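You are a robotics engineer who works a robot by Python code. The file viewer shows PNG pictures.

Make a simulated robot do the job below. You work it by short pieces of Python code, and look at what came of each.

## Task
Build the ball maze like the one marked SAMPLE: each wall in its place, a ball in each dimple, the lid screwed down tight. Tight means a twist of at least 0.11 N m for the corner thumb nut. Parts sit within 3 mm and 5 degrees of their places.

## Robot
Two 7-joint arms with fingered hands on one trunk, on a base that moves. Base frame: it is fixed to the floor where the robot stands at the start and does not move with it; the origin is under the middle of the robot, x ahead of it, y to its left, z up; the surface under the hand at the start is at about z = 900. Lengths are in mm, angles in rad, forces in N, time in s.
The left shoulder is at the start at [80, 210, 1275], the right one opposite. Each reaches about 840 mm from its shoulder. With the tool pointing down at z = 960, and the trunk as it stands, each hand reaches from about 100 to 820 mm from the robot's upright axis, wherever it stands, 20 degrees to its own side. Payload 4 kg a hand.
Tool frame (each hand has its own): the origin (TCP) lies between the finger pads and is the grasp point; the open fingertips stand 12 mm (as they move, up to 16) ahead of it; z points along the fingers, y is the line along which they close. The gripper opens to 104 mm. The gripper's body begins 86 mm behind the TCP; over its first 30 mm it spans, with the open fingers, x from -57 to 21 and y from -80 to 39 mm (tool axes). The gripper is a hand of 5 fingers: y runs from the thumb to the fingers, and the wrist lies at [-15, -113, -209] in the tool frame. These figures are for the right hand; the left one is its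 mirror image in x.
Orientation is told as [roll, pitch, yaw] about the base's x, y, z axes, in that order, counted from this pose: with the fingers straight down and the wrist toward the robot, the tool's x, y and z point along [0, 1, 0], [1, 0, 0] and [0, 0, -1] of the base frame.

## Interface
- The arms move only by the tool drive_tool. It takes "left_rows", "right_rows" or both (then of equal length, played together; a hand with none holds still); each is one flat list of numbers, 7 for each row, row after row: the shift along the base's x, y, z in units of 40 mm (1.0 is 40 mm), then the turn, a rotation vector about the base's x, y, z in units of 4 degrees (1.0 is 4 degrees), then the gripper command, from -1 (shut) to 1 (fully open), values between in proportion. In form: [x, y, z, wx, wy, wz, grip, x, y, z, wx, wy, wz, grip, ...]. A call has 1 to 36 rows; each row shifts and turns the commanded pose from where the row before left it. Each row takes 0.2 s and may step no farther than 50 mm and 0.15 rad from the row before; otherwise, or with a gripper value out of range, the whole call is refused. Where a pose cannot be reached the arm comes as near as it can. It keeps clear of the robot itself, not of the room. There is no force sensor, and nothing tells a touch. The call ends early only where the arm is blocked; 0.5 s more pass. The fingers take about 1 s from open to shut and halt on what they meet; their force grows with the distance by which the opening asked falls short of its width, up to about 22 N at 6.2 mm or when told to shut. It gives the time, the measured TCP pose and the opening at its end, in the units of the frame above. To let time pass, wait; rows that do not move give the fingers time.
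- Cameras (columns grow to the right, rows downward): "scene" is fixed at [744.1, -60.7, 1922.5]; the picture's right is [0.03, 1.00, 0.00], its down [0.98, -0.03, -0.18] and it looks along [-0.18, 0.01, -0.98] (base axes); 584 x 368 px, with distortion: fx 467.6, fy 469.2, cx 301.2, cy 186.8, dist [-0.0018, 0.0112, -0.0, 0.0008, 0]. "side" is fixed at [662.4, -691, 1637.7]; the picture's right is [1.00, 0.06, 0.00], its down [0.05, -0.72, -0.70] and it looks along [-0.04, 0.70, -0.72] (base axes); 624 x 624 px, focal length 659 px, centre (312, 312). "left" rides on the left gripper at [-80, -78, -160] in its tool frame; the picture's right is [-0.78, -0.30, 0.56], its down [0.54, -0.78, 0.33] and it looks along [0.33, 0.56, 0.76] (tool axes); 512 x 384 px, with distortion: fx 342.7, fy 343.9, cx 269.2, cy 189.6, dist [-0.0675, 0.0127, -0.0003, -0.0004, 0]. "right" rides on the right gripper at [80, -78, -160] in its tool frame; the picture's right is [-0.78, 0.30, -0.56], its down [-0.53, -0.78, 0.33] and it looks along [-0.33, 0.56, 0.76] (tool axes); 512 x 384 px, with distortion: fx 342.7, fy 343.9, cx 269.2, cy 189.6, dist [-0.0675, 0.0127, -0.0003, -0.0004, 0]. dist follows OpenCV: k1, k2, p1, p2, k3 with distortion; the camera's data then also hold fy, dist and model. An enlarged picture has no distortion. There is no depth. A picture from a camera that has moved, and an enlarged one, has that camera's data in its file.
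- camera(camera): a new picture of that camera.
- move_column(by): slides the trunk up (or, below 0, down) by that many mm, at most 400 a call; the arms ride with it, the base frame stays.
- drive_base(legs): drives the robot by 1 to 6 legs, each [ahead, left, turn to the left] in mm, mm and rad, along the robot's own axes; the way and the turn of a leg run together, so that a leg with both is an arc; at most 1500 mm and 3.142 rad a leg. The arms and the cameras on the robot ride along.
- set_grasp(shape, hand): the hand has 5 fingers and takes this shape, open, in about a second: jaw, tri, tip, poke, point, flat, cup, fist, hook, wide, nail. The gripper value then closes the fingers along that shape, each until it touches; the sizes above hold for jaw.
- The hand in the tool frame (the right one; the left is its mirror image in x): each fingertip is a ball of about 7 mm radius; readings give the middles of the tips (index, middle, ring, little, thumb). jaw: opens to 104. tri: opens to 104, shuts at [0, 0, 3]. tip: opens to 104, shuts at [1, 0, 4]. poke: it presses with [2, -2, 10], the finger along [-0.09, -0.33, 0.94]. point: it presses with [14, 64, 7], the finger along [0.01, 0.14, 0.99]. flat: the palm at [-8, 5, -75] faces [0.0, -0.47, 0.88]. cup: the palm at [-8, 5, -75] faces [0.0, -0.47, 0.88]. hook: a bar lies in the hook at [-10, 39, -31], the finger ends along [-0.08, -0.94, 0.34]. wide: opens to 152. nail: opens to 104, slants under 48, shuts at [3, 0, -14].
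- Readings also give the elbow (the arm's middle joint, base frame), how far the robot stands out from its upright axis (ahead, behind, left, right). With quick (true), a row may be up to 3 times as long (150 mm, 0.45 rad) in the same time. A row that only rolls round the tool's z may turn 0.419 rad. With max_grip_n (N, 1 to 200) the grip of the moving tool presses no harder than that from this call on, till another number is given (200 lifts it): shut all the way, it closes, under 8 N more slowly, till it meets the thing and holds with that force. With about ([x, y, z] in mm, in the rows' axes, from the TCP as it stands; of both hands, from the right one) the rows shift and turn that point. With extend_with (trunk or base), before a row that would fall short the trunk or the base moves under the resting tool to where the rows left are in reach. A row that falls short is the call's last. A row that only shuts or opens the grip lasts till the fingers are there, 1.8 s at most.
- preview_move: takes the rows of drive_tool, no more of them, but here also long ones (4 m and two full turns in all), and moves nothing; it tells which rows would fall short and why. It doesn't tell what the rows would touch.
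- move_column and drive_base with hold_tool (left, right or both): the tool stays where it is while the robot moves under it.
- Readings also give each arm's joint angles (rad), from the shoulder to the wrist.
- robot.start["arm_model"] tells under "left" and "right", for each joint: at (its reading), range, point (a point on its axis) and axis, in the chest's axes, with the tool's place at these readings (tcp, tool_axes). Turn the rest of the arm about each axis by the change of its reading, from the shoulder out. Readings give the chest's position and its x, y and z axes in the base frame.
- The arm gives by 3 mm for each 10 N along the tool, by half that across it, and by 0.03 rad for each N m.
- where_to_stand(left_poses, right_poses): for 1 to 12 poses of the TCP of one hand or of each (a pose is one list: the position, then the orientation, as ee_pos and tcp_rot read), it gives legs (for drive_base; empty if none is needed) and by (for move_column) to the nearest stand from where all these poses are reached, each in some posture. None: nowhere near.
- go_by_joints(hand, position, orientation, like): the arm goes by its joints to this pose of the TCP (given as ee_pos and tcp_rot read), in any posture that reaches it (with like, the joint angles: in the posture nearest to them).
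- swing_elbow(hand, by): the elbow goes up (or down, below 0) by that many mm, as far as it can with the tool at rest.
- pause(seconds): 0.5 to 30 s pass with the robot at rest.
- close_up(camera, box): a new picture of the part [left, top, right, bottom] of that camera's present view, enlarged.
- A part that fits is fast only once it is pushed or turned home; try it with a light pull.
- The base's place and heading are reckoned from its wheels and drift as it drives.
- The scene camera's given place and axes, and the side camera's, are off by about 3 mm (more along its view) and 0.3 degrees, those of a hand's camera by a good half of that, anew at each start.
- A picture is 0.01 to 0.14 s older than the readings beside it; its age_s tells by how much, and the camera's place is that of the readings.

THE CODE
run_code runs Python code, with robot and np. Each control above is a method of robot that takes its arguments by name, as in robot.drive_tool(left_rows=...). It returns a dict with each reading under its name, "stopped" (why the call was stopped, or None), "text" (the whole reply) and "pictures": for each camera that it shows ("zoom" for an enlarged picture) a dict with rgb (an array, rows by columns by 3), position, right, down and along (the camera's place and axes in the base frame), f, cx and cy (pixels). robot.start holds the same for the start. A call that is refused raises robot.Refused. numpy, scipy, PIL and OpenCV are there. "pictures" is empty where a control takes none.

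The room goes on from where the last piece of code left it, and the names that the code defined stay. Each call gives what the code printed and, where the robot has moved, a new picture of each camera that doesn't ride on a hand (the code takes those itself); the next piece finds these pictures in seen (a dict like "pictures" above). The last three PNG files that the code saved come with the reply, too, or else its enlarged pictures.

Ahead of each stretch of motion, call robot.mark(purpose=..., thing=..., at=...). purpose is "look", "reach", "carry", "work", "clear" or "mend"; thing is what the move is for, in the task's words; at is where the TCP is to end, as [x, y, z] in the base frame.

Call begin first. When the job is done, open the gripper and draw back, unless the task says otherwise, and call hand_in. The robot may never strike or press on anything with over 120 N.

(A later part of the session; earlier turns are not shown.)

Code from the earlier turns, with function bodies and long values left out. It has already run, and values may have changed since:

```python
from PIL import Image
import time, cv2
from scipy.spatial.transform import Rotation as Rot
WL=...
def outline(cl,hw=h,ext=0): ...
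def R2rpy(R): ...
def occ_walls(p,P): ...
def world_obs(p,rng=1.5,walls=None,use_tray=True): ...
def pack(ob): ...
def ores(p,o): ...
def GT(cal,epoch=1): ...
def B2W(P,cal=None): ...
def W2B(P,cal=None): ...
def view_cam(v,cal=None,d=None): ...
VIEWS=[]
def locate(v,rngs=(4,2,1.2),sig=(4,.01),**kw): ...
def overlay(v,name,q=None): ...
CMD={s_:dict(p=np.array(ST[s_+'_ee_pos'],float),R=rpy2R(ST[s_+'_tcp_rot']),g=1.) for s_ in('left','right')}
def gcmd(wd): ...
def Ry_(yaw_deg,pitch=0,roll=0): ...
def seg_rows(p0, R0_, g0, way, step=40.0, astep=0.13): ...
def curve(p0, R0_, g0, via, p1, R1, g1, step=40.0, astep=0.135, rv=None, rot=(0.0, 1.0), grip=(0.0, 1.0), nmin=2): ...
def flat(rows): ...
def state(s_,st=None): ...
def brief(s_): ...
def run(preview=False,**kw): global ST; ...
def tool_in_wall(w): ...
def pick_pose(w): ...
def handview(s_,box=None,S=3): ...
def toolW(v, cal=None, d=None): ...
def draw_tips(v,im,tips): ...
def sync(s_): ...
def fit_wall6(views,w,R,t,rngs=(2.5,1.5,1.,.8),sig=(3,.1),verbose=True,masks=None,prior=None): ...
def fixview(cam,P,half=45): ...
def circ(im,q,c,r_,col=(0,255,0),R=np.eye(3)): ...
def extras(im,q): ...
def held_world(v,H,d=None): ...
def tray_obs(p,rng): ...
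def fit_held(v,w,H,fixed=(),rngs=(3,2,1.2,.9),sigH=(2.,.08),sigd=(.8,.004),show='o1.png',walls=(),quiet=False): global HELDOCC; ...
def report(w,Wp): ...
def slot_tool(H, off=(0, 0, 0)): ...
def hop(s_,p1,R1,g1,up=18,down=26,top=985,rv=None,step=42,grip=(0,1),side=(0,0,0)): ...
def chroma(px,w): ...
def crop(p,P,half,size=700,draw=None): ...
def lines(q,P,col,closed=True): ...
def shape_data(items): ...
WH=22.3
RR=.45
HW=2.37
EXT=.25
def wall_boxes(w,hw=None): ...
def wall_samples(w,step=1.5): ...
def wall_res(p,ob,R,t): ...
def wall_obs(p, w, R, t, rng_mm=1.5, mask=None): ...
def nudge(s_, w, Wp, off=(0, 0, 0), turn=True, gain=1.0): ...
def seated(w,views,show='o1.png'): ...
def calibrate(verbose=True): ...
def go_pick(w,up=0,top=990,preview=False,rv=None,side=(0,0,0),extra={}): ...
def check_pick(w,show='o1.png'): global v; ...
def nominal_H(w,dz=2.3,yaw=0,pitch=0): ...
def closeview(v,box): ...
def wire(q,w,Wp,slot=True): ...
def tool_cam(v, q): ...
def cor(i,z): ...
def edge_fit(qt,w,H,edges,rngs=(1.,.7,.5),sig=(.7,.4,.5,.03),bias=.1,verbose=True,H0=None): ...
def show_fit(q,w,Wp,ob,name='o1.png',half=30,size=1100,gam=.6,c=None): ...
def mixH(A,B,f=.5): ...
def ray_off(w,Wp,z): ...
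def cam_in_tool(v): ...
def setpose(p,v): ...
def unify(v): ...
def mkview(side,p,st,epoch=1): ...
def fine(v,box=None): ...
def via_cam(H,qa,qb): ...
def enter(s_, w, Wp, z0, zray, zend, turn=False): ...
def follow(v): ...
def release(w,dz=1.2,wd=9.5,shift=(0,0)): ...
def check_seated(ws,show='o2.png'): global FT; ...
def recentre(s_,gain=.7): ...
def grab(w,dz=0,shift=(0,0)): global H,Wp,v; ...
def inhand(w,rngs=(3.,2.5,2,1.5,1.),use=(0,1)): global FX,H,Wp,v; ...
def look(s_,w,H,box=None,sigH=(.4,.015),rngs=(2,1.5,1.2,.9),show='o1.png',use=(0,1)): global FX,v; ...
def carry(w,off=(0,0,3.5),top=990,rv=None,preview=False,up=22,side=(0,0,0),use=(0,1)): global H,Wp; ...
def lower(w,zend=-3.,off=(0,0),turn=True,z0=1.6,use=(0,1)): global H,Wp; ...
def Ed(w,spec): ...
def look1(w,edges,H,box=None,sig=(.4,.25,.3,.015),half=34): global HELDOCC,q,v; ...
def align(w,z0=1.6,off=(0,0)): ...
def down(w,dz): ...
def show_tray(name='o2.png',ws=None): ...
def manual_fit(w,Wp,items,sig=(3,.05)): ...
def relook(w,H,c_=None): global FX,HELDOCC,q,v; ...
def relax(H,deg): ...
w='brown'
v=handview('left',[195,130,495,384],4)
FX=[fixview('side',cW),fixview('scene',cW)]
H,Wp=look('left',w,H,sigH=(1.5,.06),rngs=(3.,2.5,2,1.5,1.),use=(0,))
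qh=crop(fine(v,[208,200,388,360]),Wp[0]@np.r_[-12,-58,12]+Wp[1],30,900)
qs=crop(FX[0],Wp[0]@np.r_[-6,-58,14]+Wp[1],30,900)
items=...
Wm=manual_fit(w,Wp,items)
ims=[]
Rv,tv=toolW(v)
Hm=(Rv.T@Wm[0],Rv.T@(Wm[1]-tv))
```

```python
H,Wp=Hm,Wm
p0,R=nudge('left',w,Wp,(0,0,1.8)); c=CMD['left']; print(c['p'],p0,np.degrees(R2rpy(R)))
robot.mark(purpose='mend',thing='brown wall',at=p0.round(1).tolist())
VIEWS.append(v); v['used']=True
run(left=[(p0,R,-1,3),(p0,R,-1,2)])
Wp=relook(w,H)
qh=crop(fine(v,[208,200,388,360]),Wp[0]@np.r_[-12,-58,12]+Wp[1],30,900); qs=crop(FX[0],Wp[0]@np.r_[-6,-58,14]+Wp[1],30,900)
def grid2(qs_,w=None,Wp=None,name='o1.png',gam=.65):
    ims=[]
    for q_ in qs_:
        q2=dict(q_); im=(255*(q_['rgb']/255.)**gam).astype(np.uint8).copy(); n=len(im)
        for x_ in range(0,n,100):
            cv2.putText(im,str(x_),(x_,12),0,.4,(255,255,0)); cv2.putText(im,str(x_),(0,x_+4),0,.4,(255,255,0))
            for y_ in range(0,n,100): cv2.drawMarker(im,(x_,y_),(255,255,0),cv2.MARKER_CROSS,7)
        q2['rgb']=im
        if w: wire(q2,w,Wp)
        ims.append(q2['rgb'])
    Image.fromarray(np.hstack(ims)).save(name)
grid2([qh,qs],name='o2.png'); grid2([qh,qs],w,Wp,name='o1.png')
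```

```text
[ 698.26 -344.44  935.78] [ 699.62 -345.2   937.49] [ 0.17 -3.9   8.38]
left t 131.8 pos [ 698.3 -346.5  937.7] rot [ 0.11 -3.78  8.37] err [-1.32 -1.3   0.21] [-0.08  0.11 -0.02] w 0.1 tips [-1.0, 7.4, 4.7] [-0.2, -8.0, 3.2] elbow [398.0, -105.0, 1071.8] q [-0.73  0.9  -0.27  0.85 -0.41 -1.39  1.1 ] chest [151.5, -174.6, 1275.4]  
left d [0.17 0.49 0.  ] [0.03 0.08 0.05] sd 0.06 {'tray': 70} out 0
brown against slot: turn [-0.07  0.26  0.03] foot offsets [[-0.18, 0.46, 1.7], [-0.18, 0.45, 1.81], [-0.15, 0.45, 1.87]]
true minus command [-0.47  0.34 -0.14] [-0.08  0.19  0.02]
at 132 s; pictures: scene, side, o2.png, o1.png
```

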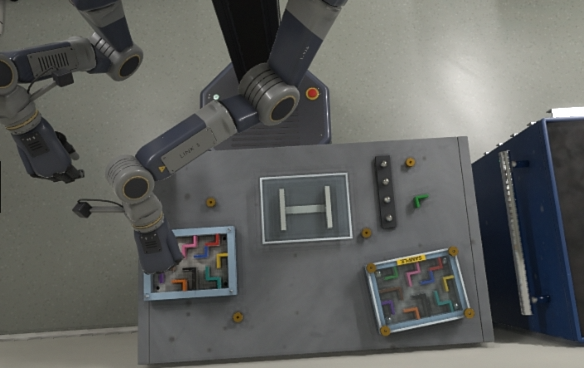

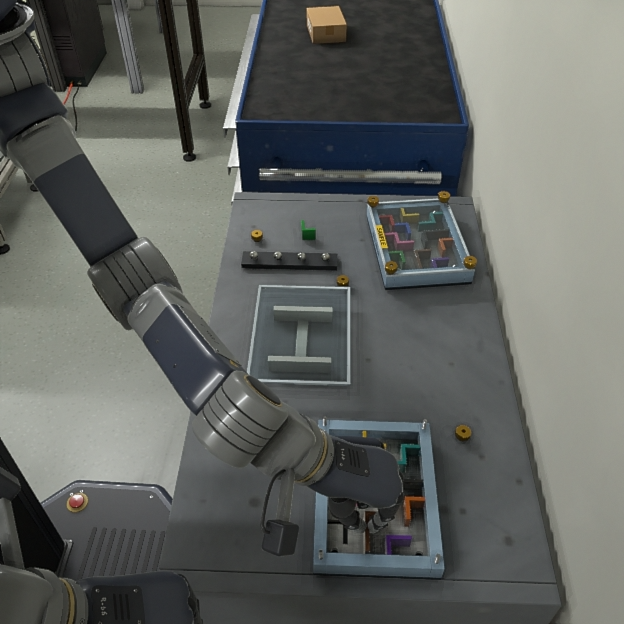

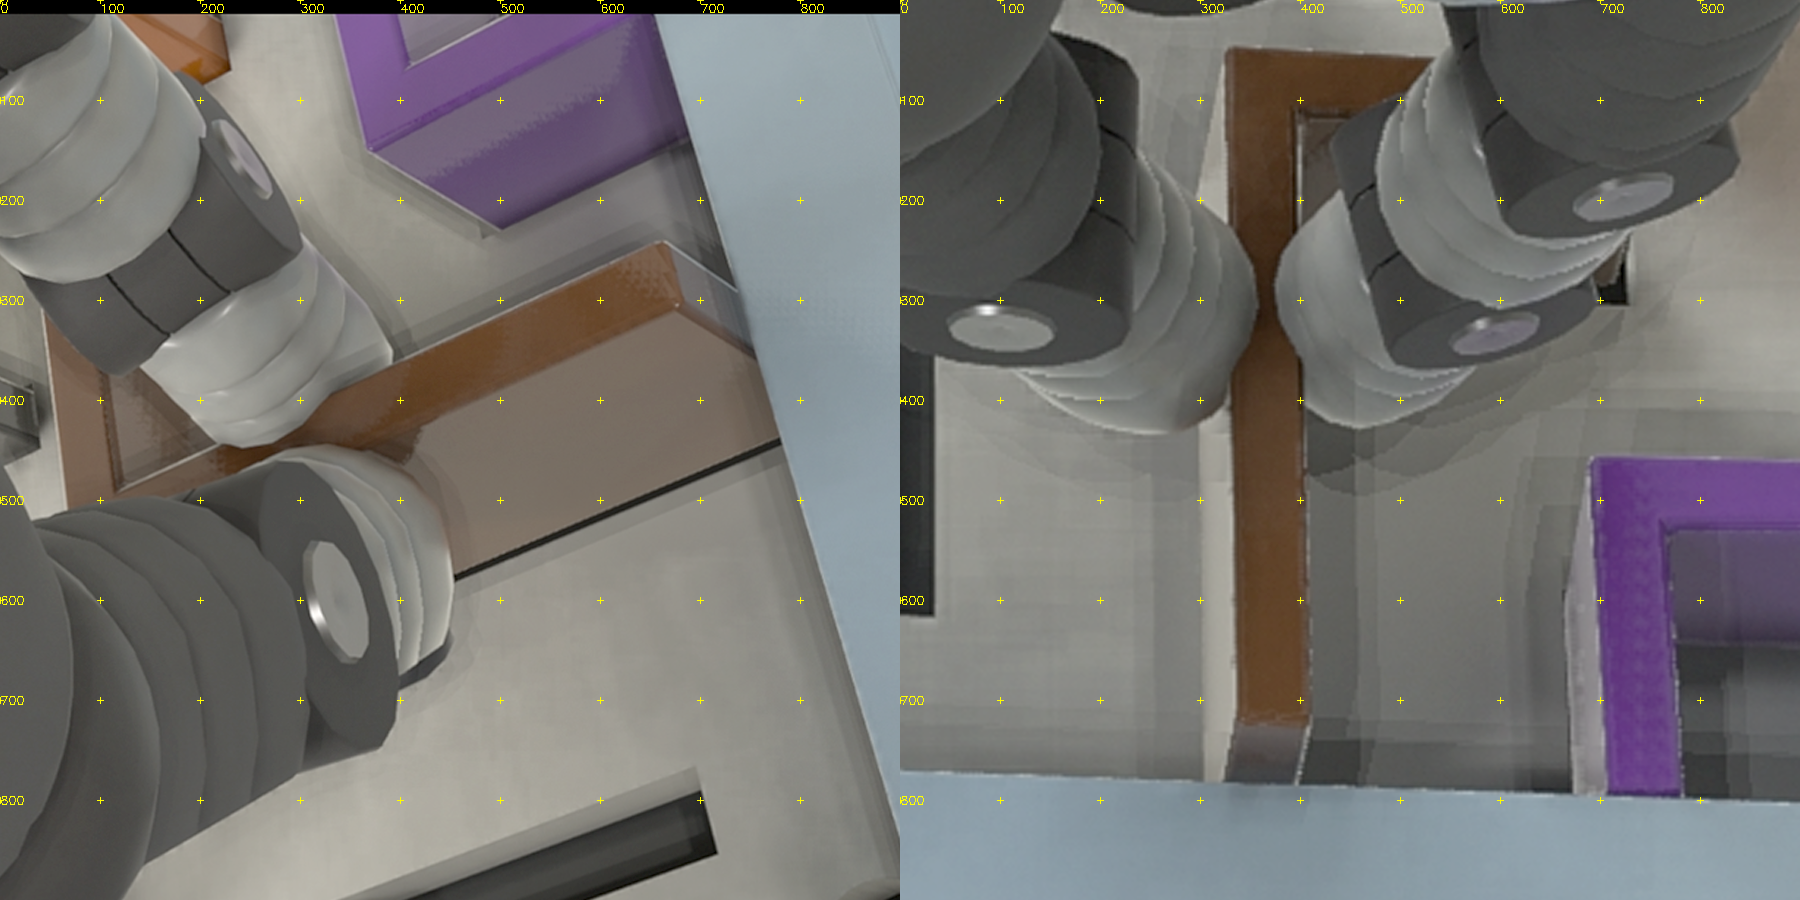

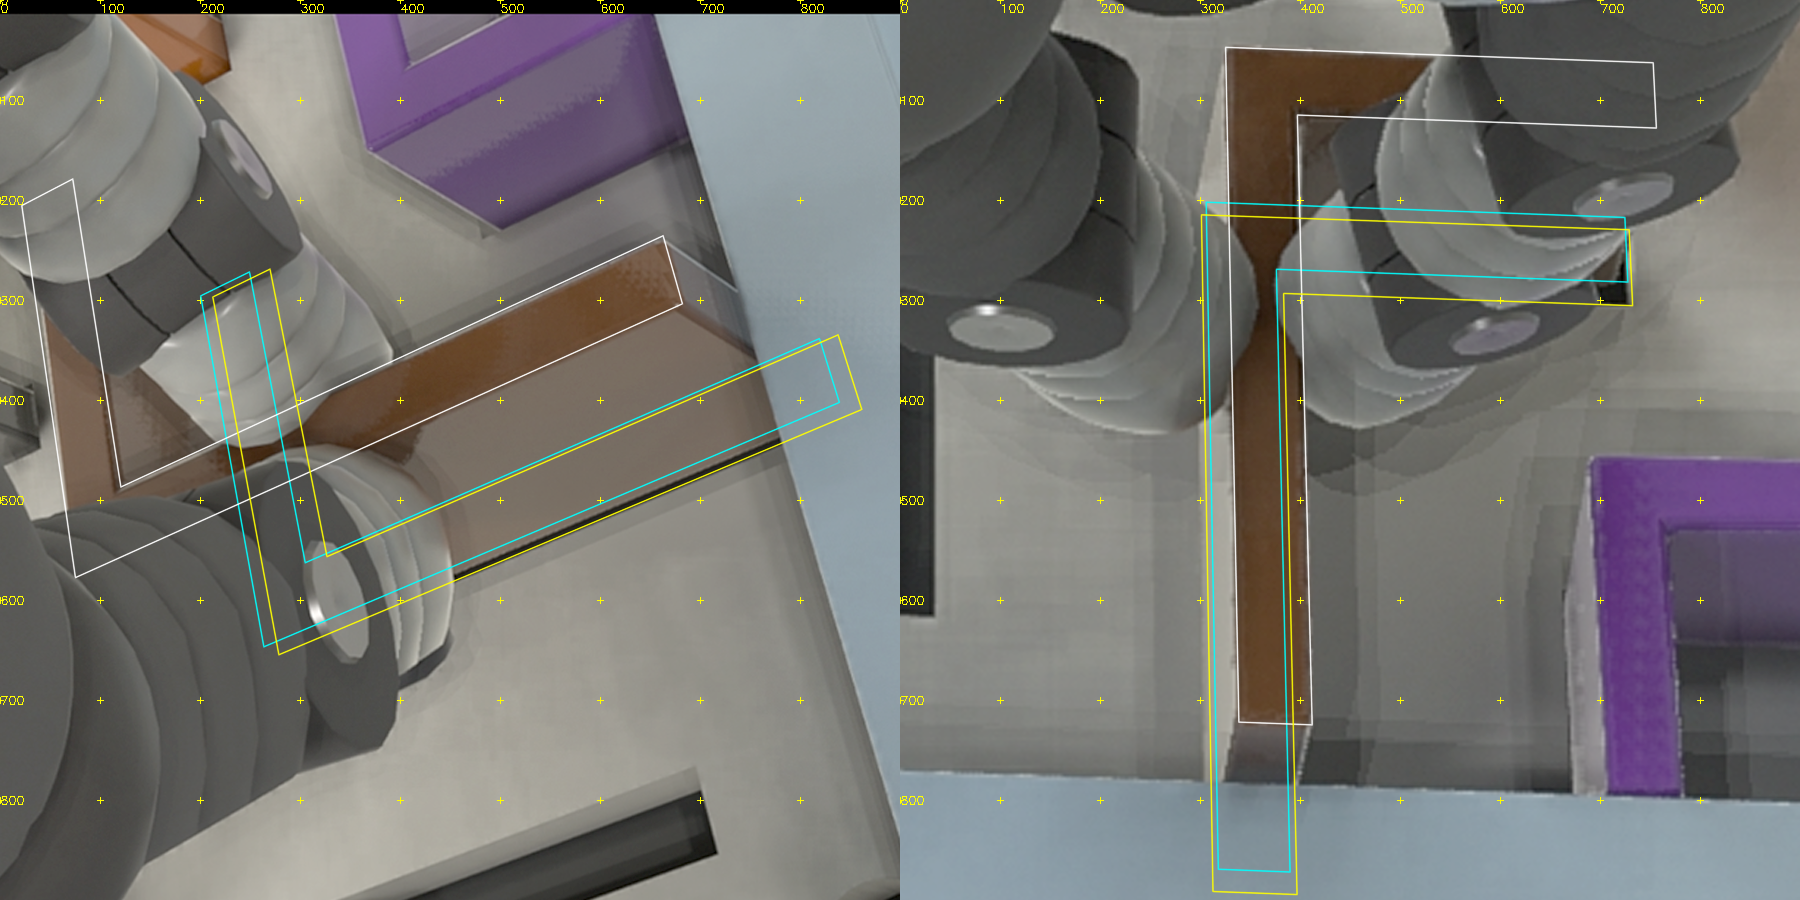

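```python
lower(w,zend=-3.4,off=(0,0.1),z0=1.6,use=(0,))
qh=crop(view_cam(v,d=v['d']),Wp[0]@np.r_[-12,-58,12]+Wp[1],34,800); qs=crop(FX[0],Wp[0]@np.r_[-6,-58,14]+Wp[1],34,800)
grid2([qh,qs],w,held_world(v,Hm),name='o2.png'); report(w,held_world(v,Hm))
```

```text
left t 133.3 pos [ 699.3 -345.9  932.1] rot [ 0.   -4.24  8.48] err [-0.4  -0.33 -0.15] [-0.2  -0.1   0.12] w 0.1 tips [-1.0, 7.4, 4.7] [-0.2, -8.0, 3.2] elbow [396.5, -108.1, 1074.5] q [-0.73  0.9  -0.28  0.84 -0.42 -1.37  1.11] chest [151.5, -174.7, 1275.4]  
view d [0.28 1.25 0.18] [ 0.12  0.05 -0.06] n world 63 rms 0.05 | in hand moved [0.21 0.22 0.26] [-0.62 -1.66  0.58] n 28 [35] rms [0.24 0.15] foot sd [0.32 0.25 0.41]
brown against slot: turn [-1.54 -1.02 -0.68] foot offsets [[1.29, -0.42, -3.53], [1.29, -0.11, -4.0], [0.76, -0.09, -2.81]]
true minus command [ 0.08  0.41 -0.1 ] [-0.09 -0.02  0.04]
brown against slot: turn [-0.02 -0.21  0.02] foot offsets [[0.63, 0.16, -3.26], [0.63, 0.15, -3.36], [0.65, 0.15, -3.35]]
at 133 s; pictures: scene, side, o1.png, o2.png
```

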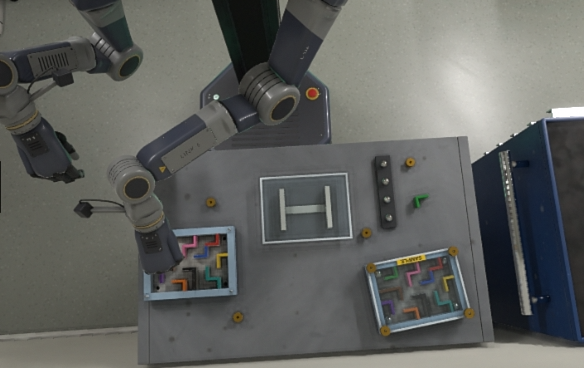

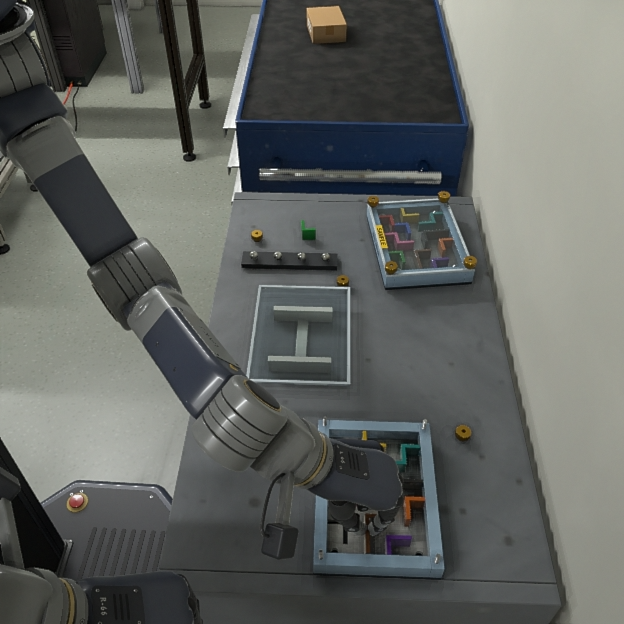

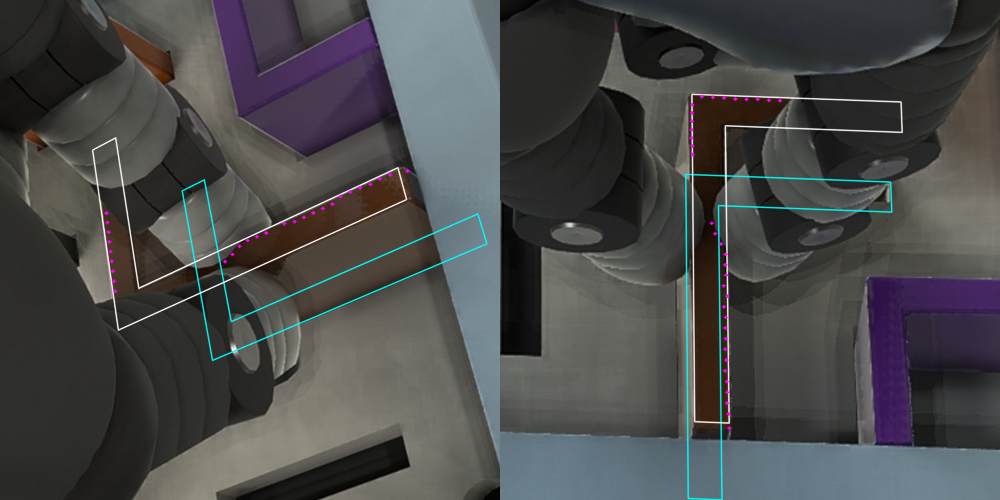

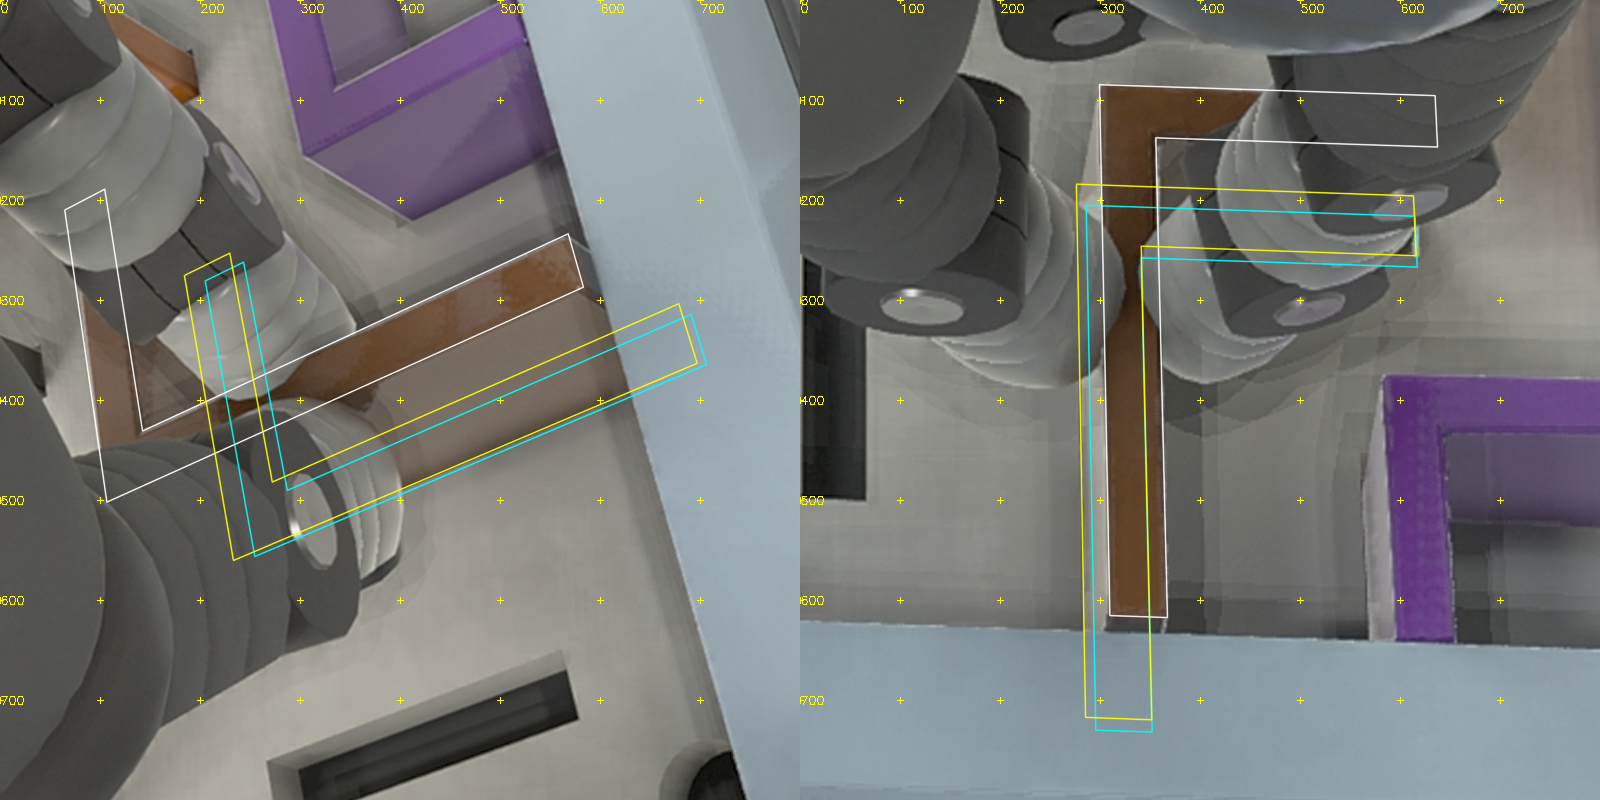

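```python
release('brown',dz=1.4)
way=go_pick('green',top=1000,preview=True)
```

```text
left t 135.6 pos [ 699.5 -345.1  959.5] rot [ 0.   -4.24  8.48] err [-0.2   0.47  0.65] [-0.2  -0.1   0.12] w 11.4 tips [-1.0, 12.1, 5.0] [0.1, -13.2, 3.2] elbow [404.8, -112.5, 1079.9] q [-0.73  0.92 -0.27  0.88 -0.41 -1.43  1.07] chest [151.4, -174.7, 1275.4]  
18 rows: every row is in reach
left fingertips at the last pose, as now bent (base frame): [[598.0, 211.0, 920.0], [591.0, 195.0, 971.0], [575.0, 189.0, 979.0], [564.0, 186.0, 986.0], [601.0, 186.0, 921.0]]
at 136 s; pictures: scene, side
```

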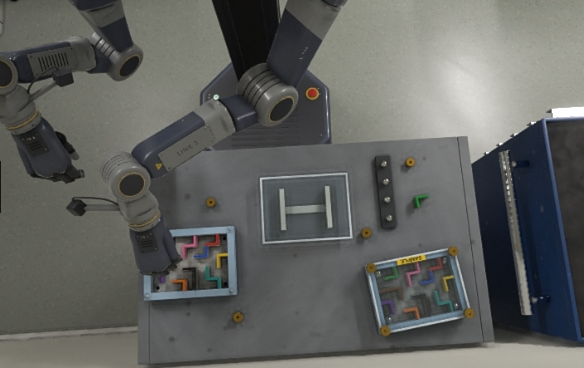

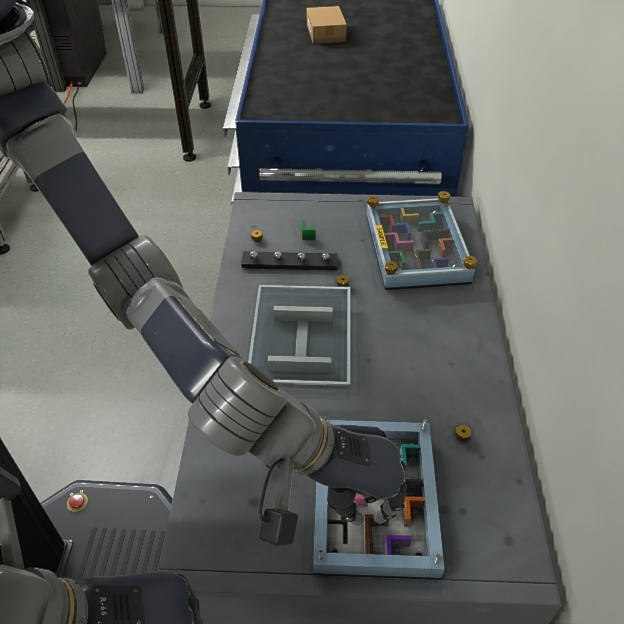

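```python
w='green'
go_pick('green',top=1000)
check_pick('green')
check_seated(['brown']); show_tray()
```

```text
left t 139.9 pos [599.3 198.8 923.8] rot [ 0.06 -0.17 97.69] err [ 0.7   0.07 -0.49] [0.12 0.04 0.11] w 17.4 tips [-1.0, 15.1, 3.7] [0.6, -15.8, 2.7] elbow [344.4, -2.1, 1000.7] q [-0.27  0.48  0.54  1.56 -0.91 -1.78  1.18] chest [152.0, -172.2, 1275.0]  
left d [-1.69  0.21 -0.28] [ 0.    0.02 -0.  ] sd 0.10 {'green': 46} out 0
TCP off its aim, tool axes [0.46 0.58 0.63]
brown against slot: turn [-0.49  0.33  0.51] foot offsets [[-0.08, -0.0, -4.2], [-0.08, -0.24, -4.05], [0.31, -0.23, -3.67]]
  top over rim [0.37 0.52 0.9 ] [51, 55]
at 140 s; pictures: scene, side, o1.png, o2.png
```

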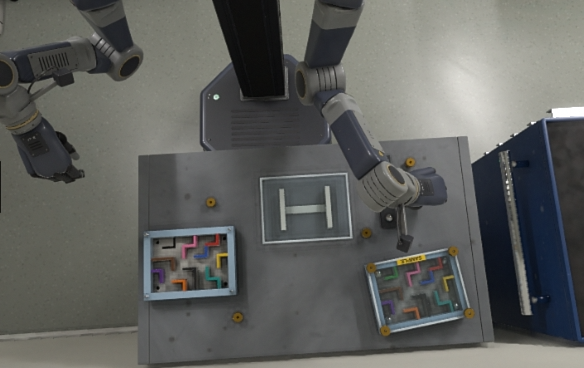

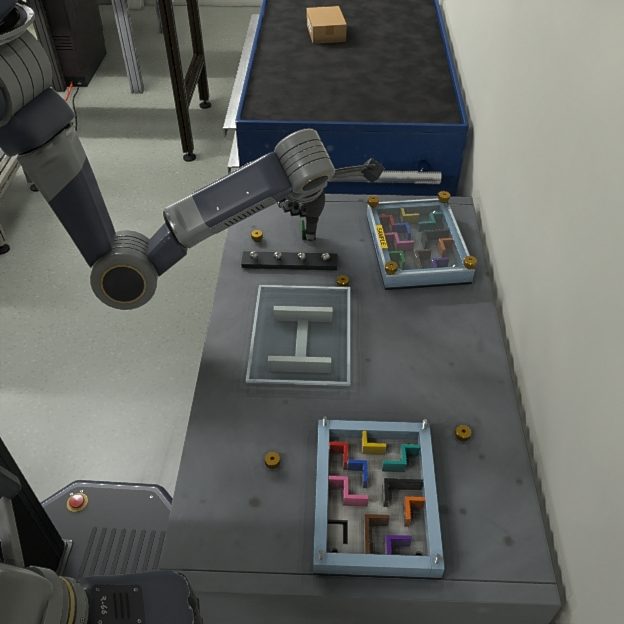

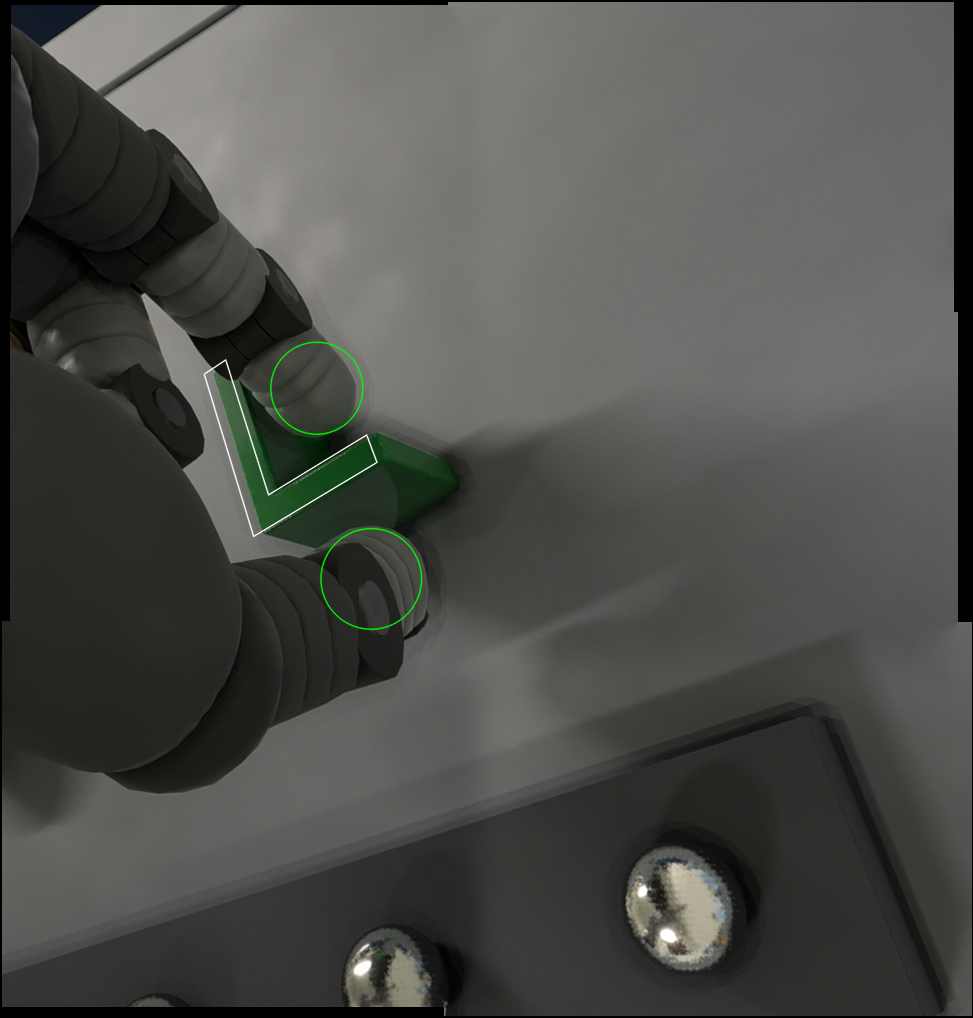

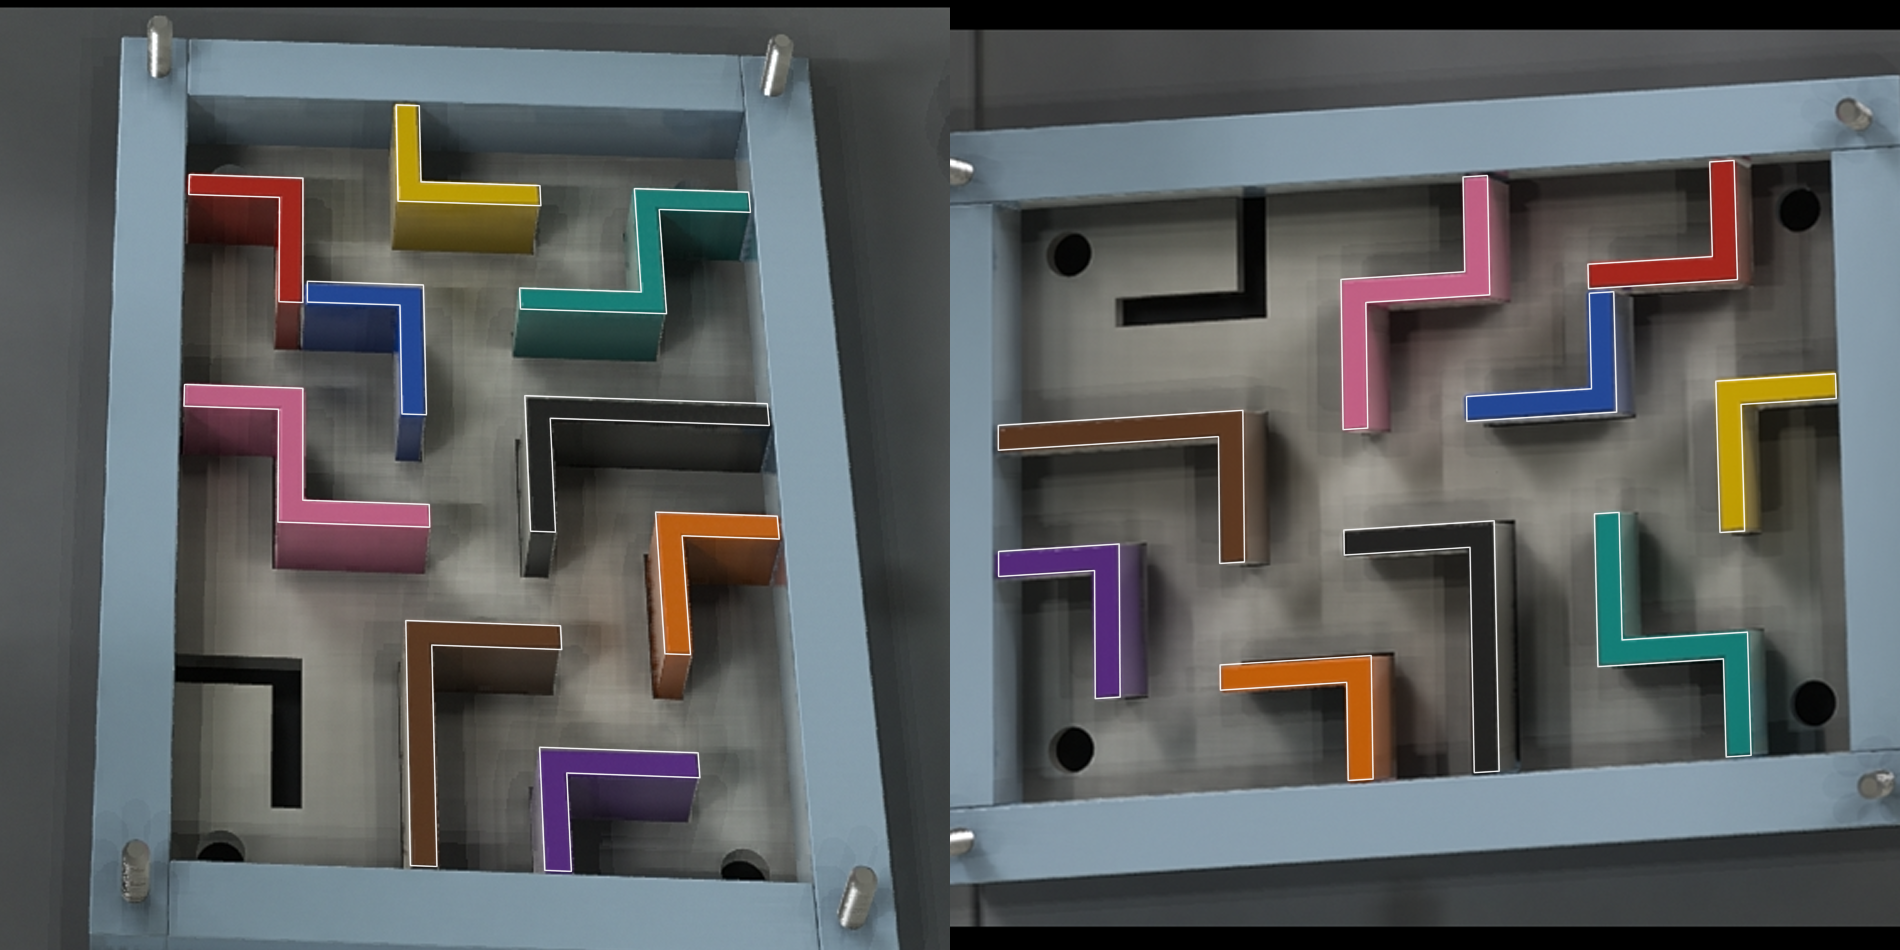

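```python
vballs=handview('left',[0,130,512,384],3); vballs['d']=v['d'].copy()
grab('green')
```

```text
left t 141.6 pos [599.4 198.7 923.8] rot [ 0.06 -0.17 97.69] err [ 1.18 -0.39 -0.05] [ 0.07 -0.01  0.03] w 3.5 tips [-1.1, 7.6, 3.7] [0.5, -6.5, 2.3] elbow [344.4, -2.1, 1000.7] q [-0.27  0.48  0.54  1.56 -0.91 -1.78  1.18] chest [152.0, -172.3, 1275.0]  
view d [-0.97  0.24  0.36] [-0.    0.03  0.02] n world 0 rms 0.00 | in hand moved [0.37 1.11 1.7 ] [-1.55  1.82 -3.04] n 30 [106, 0] rms [0.11 0.14 0.  ] foot sd [0.25 0.51 0.49]
TCP in wall [ 0.1   0.67 22.14] wall turned in hand [1.8  0.76 3.53]
view d [0. 0. 0.] [ 0. -0.  0.] n world 0 rms 0.00 | in hand moved [ 0.17  0.01 -0.03] [ 0.03 -1.53  0.69] n 30 [] rms [0.04] foot sd [1.09 0.91 1.51]
hand only: TCP in wall [-0.17  0.66 22.1 ]
at 142 s; pictures: scene, side, o1.png
```

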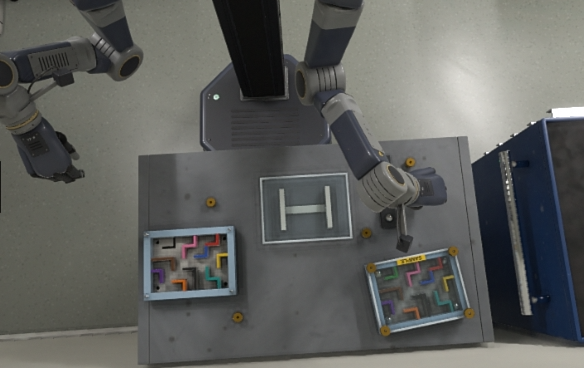

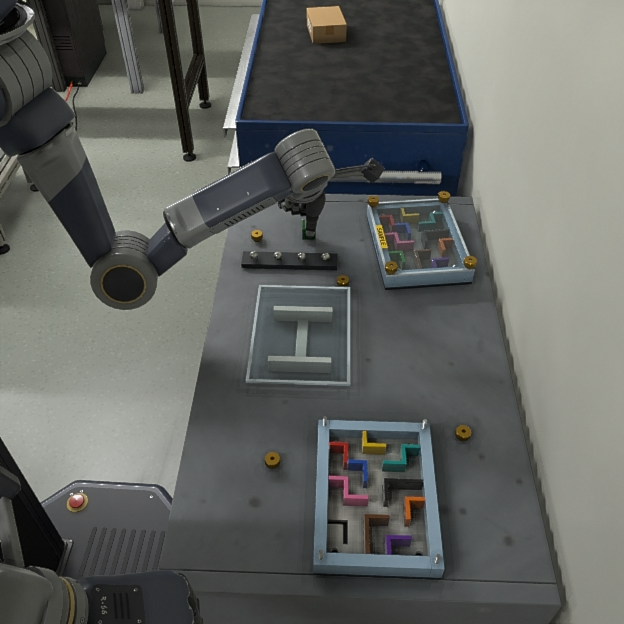

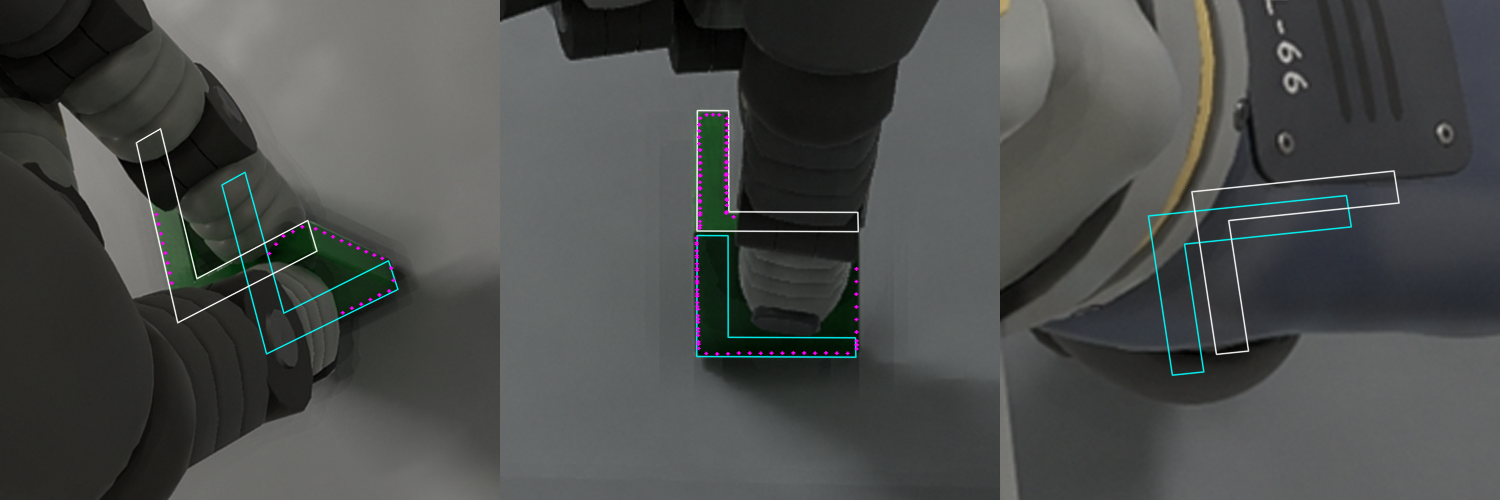

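```python
p,R=slot_tool(H,(2.0,0,3.5)); c=CMD['left']
rv=Rot.from_matrix(R@c['R'].T).as_rotvec(); print(np.degrees(rv),np.degrees(R2rpy(R)),p)
if rv[2]>0: rv=rv-2*np.pi*rv/np.linalg.norm(rv)
print(np.degrees(rv))
pb=p+[1.5,0,24]
a=c['p']+[0,0,24]
way=[(a,c['R'],-1,2)]+curve(a,c['R'],-1,[np.r_[a[:2],1010],np.r_[pb[:2],1030]],pb,R,-1,step=42,rv=rv,rot=(.03,.9))+[(pb,R,-1,1),(p+[0,0,8],R,-1,1),(p,R,-1,1),(p,R,-1,2)]
print(len(way)); print(np.array([w_[0] for w_ in way]).round(0).tolist())
run(left=way,preview=True)
```

```text
[  1.15   2.66 177.36] [ -0.85  -1.72 -84.94] [ 665.3  -330.23  938.7 ]
[  -1.18   -2.74 -182.59]
32
[[598.0, 199.0, 948.0], [600.0, 186.0, 964.0], [602.0, 168.0, 972.0], [605.0, 149.0, 978.0], [607.0, 130.0, 983.0], [610.0, 110.0, 987.0], [612.0, 91.0, 990.0], [615.0, 71.0, 993.0], [617.0, 52.0, 995.0], [620.0, 32.0, 998.0], [622.0, 13.0, 999.0], [625.0, -7.0, 1001.0], [627.0, -27.0, 1002.0], [630.0, -46.0, 1003.0], [633.0, -66.0, 1004.0], [635.0, -86.0, 1004.0], [638.0, -106.0, 1005.0], [640.0, -125.0, 1005.0], [643.0, -145.0, 1004.0], [645.0, -165.0, 1004.0], [648.0, -184.0, 1003.0], [650.0, -204.0, 1002.0], [653.0, -224.0, 1000.0], [656.0, -243.0, 998.0], [658.0, -263.0, 995.0], [661.0, -282.0, 991.0], [665.0, -315.0, 980.0], [667.0, -330.0, 963.0], [667.0, -330.0, 963.0], [665.0, -330.0, 947.0], [665.0, -330.0, 939.0], [665.0, -330.0, 939.0]]
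34 rows: every row is in reach
left fingertips at the last pose, as now bent (base frame): [[666.0, -338.0, 937.0], [674.0, -325.0, 993.0], [690.0, -319.0, 1001.0], [702.0, -317.0, 1005.0], [665.0, -323.0, 936.0]]
at 142 s; pictures: scene, side
```

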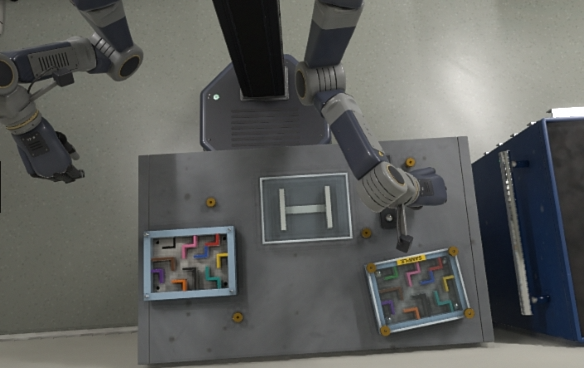

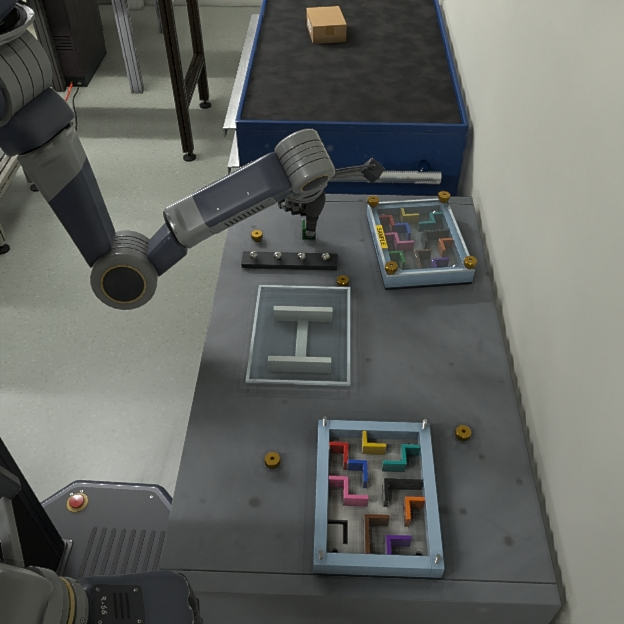

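```python
robot.mark(purpose='carry',thing='green wall',at=p.round(1).tolist())
run(left=way[:-3]+[(pb,R,-1,1)])
H0=H
Wp=relook(w,H)
```

```text
left t 148.5 pos [ 666.8 -331.3  963.9] rot [ -1.09  -1.6  -85.26] err [ 0.   -1.07  1.2 ] [ 0.1   0.25 -0.32] w 4.0 tips [-1.1, 7.6, 3.7] [0.5, -6.5, 2.3] elbow [419.5, -81.3, 1073.3] q [-0.55  0.91  0.09  0.92  0.5  -1.46 -0.96] chest [151.5, -173.8, 1274.8]  
left d [-0.39  0.36 -0.17] [ 0.01 -0.04  0.06] sd 0.03 {'tray': 48} out 0
green against slot: turn [ 0.13  0.21 -0.23] foot offsets [[3.3, -0.8, 29.09], [3.4, -0.8, 29.15], [3.4, -0.71, 29.23]]
true minus command [ 0.02 -0.78  1.69] [ 0.12  0.21 -0.23]
at 149 s; pictures: scene, side, o1.png
```

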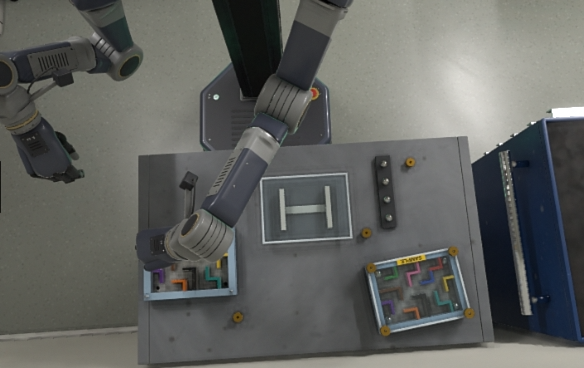

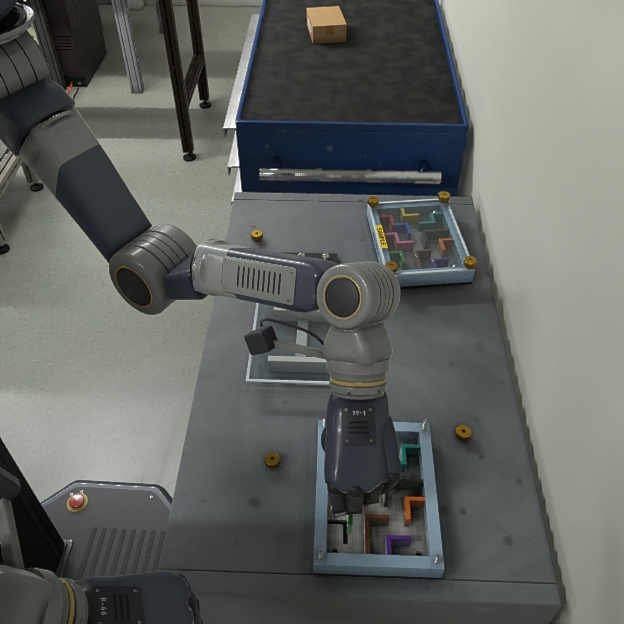

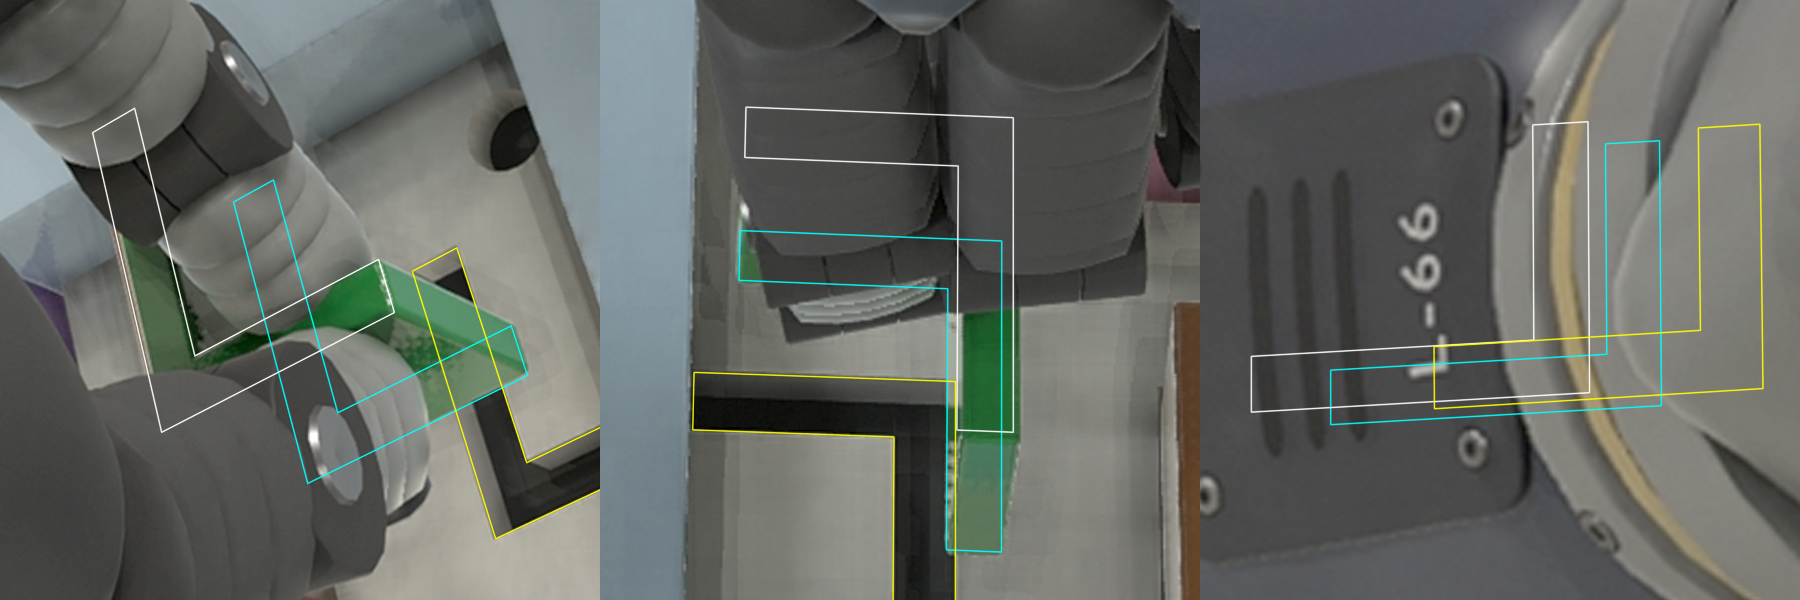

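```python
cW=Wp[0]@np.r_[-45,-44,12]+Wp[1]
qh=crop(fine(v,[208,200,368,360]),cW,24,900); qs=crop(FX[0],cW,24,900)
grid2([qh,qs],name='o2.png'); grid2([qh,qs],w,Wp,name='o1.png'); print(outline(WL[w],HW,EXT))
```

```text
[[-33.63 -62.5 ]
 [-33.63 -33.63]
 [-56.75 -33.63]
 [-56.75 -38.37]
 [-38.37 -38.37]
 [-38.37 -62.5 ]]
at 149 s; pictures: o2.png, o1.png
```

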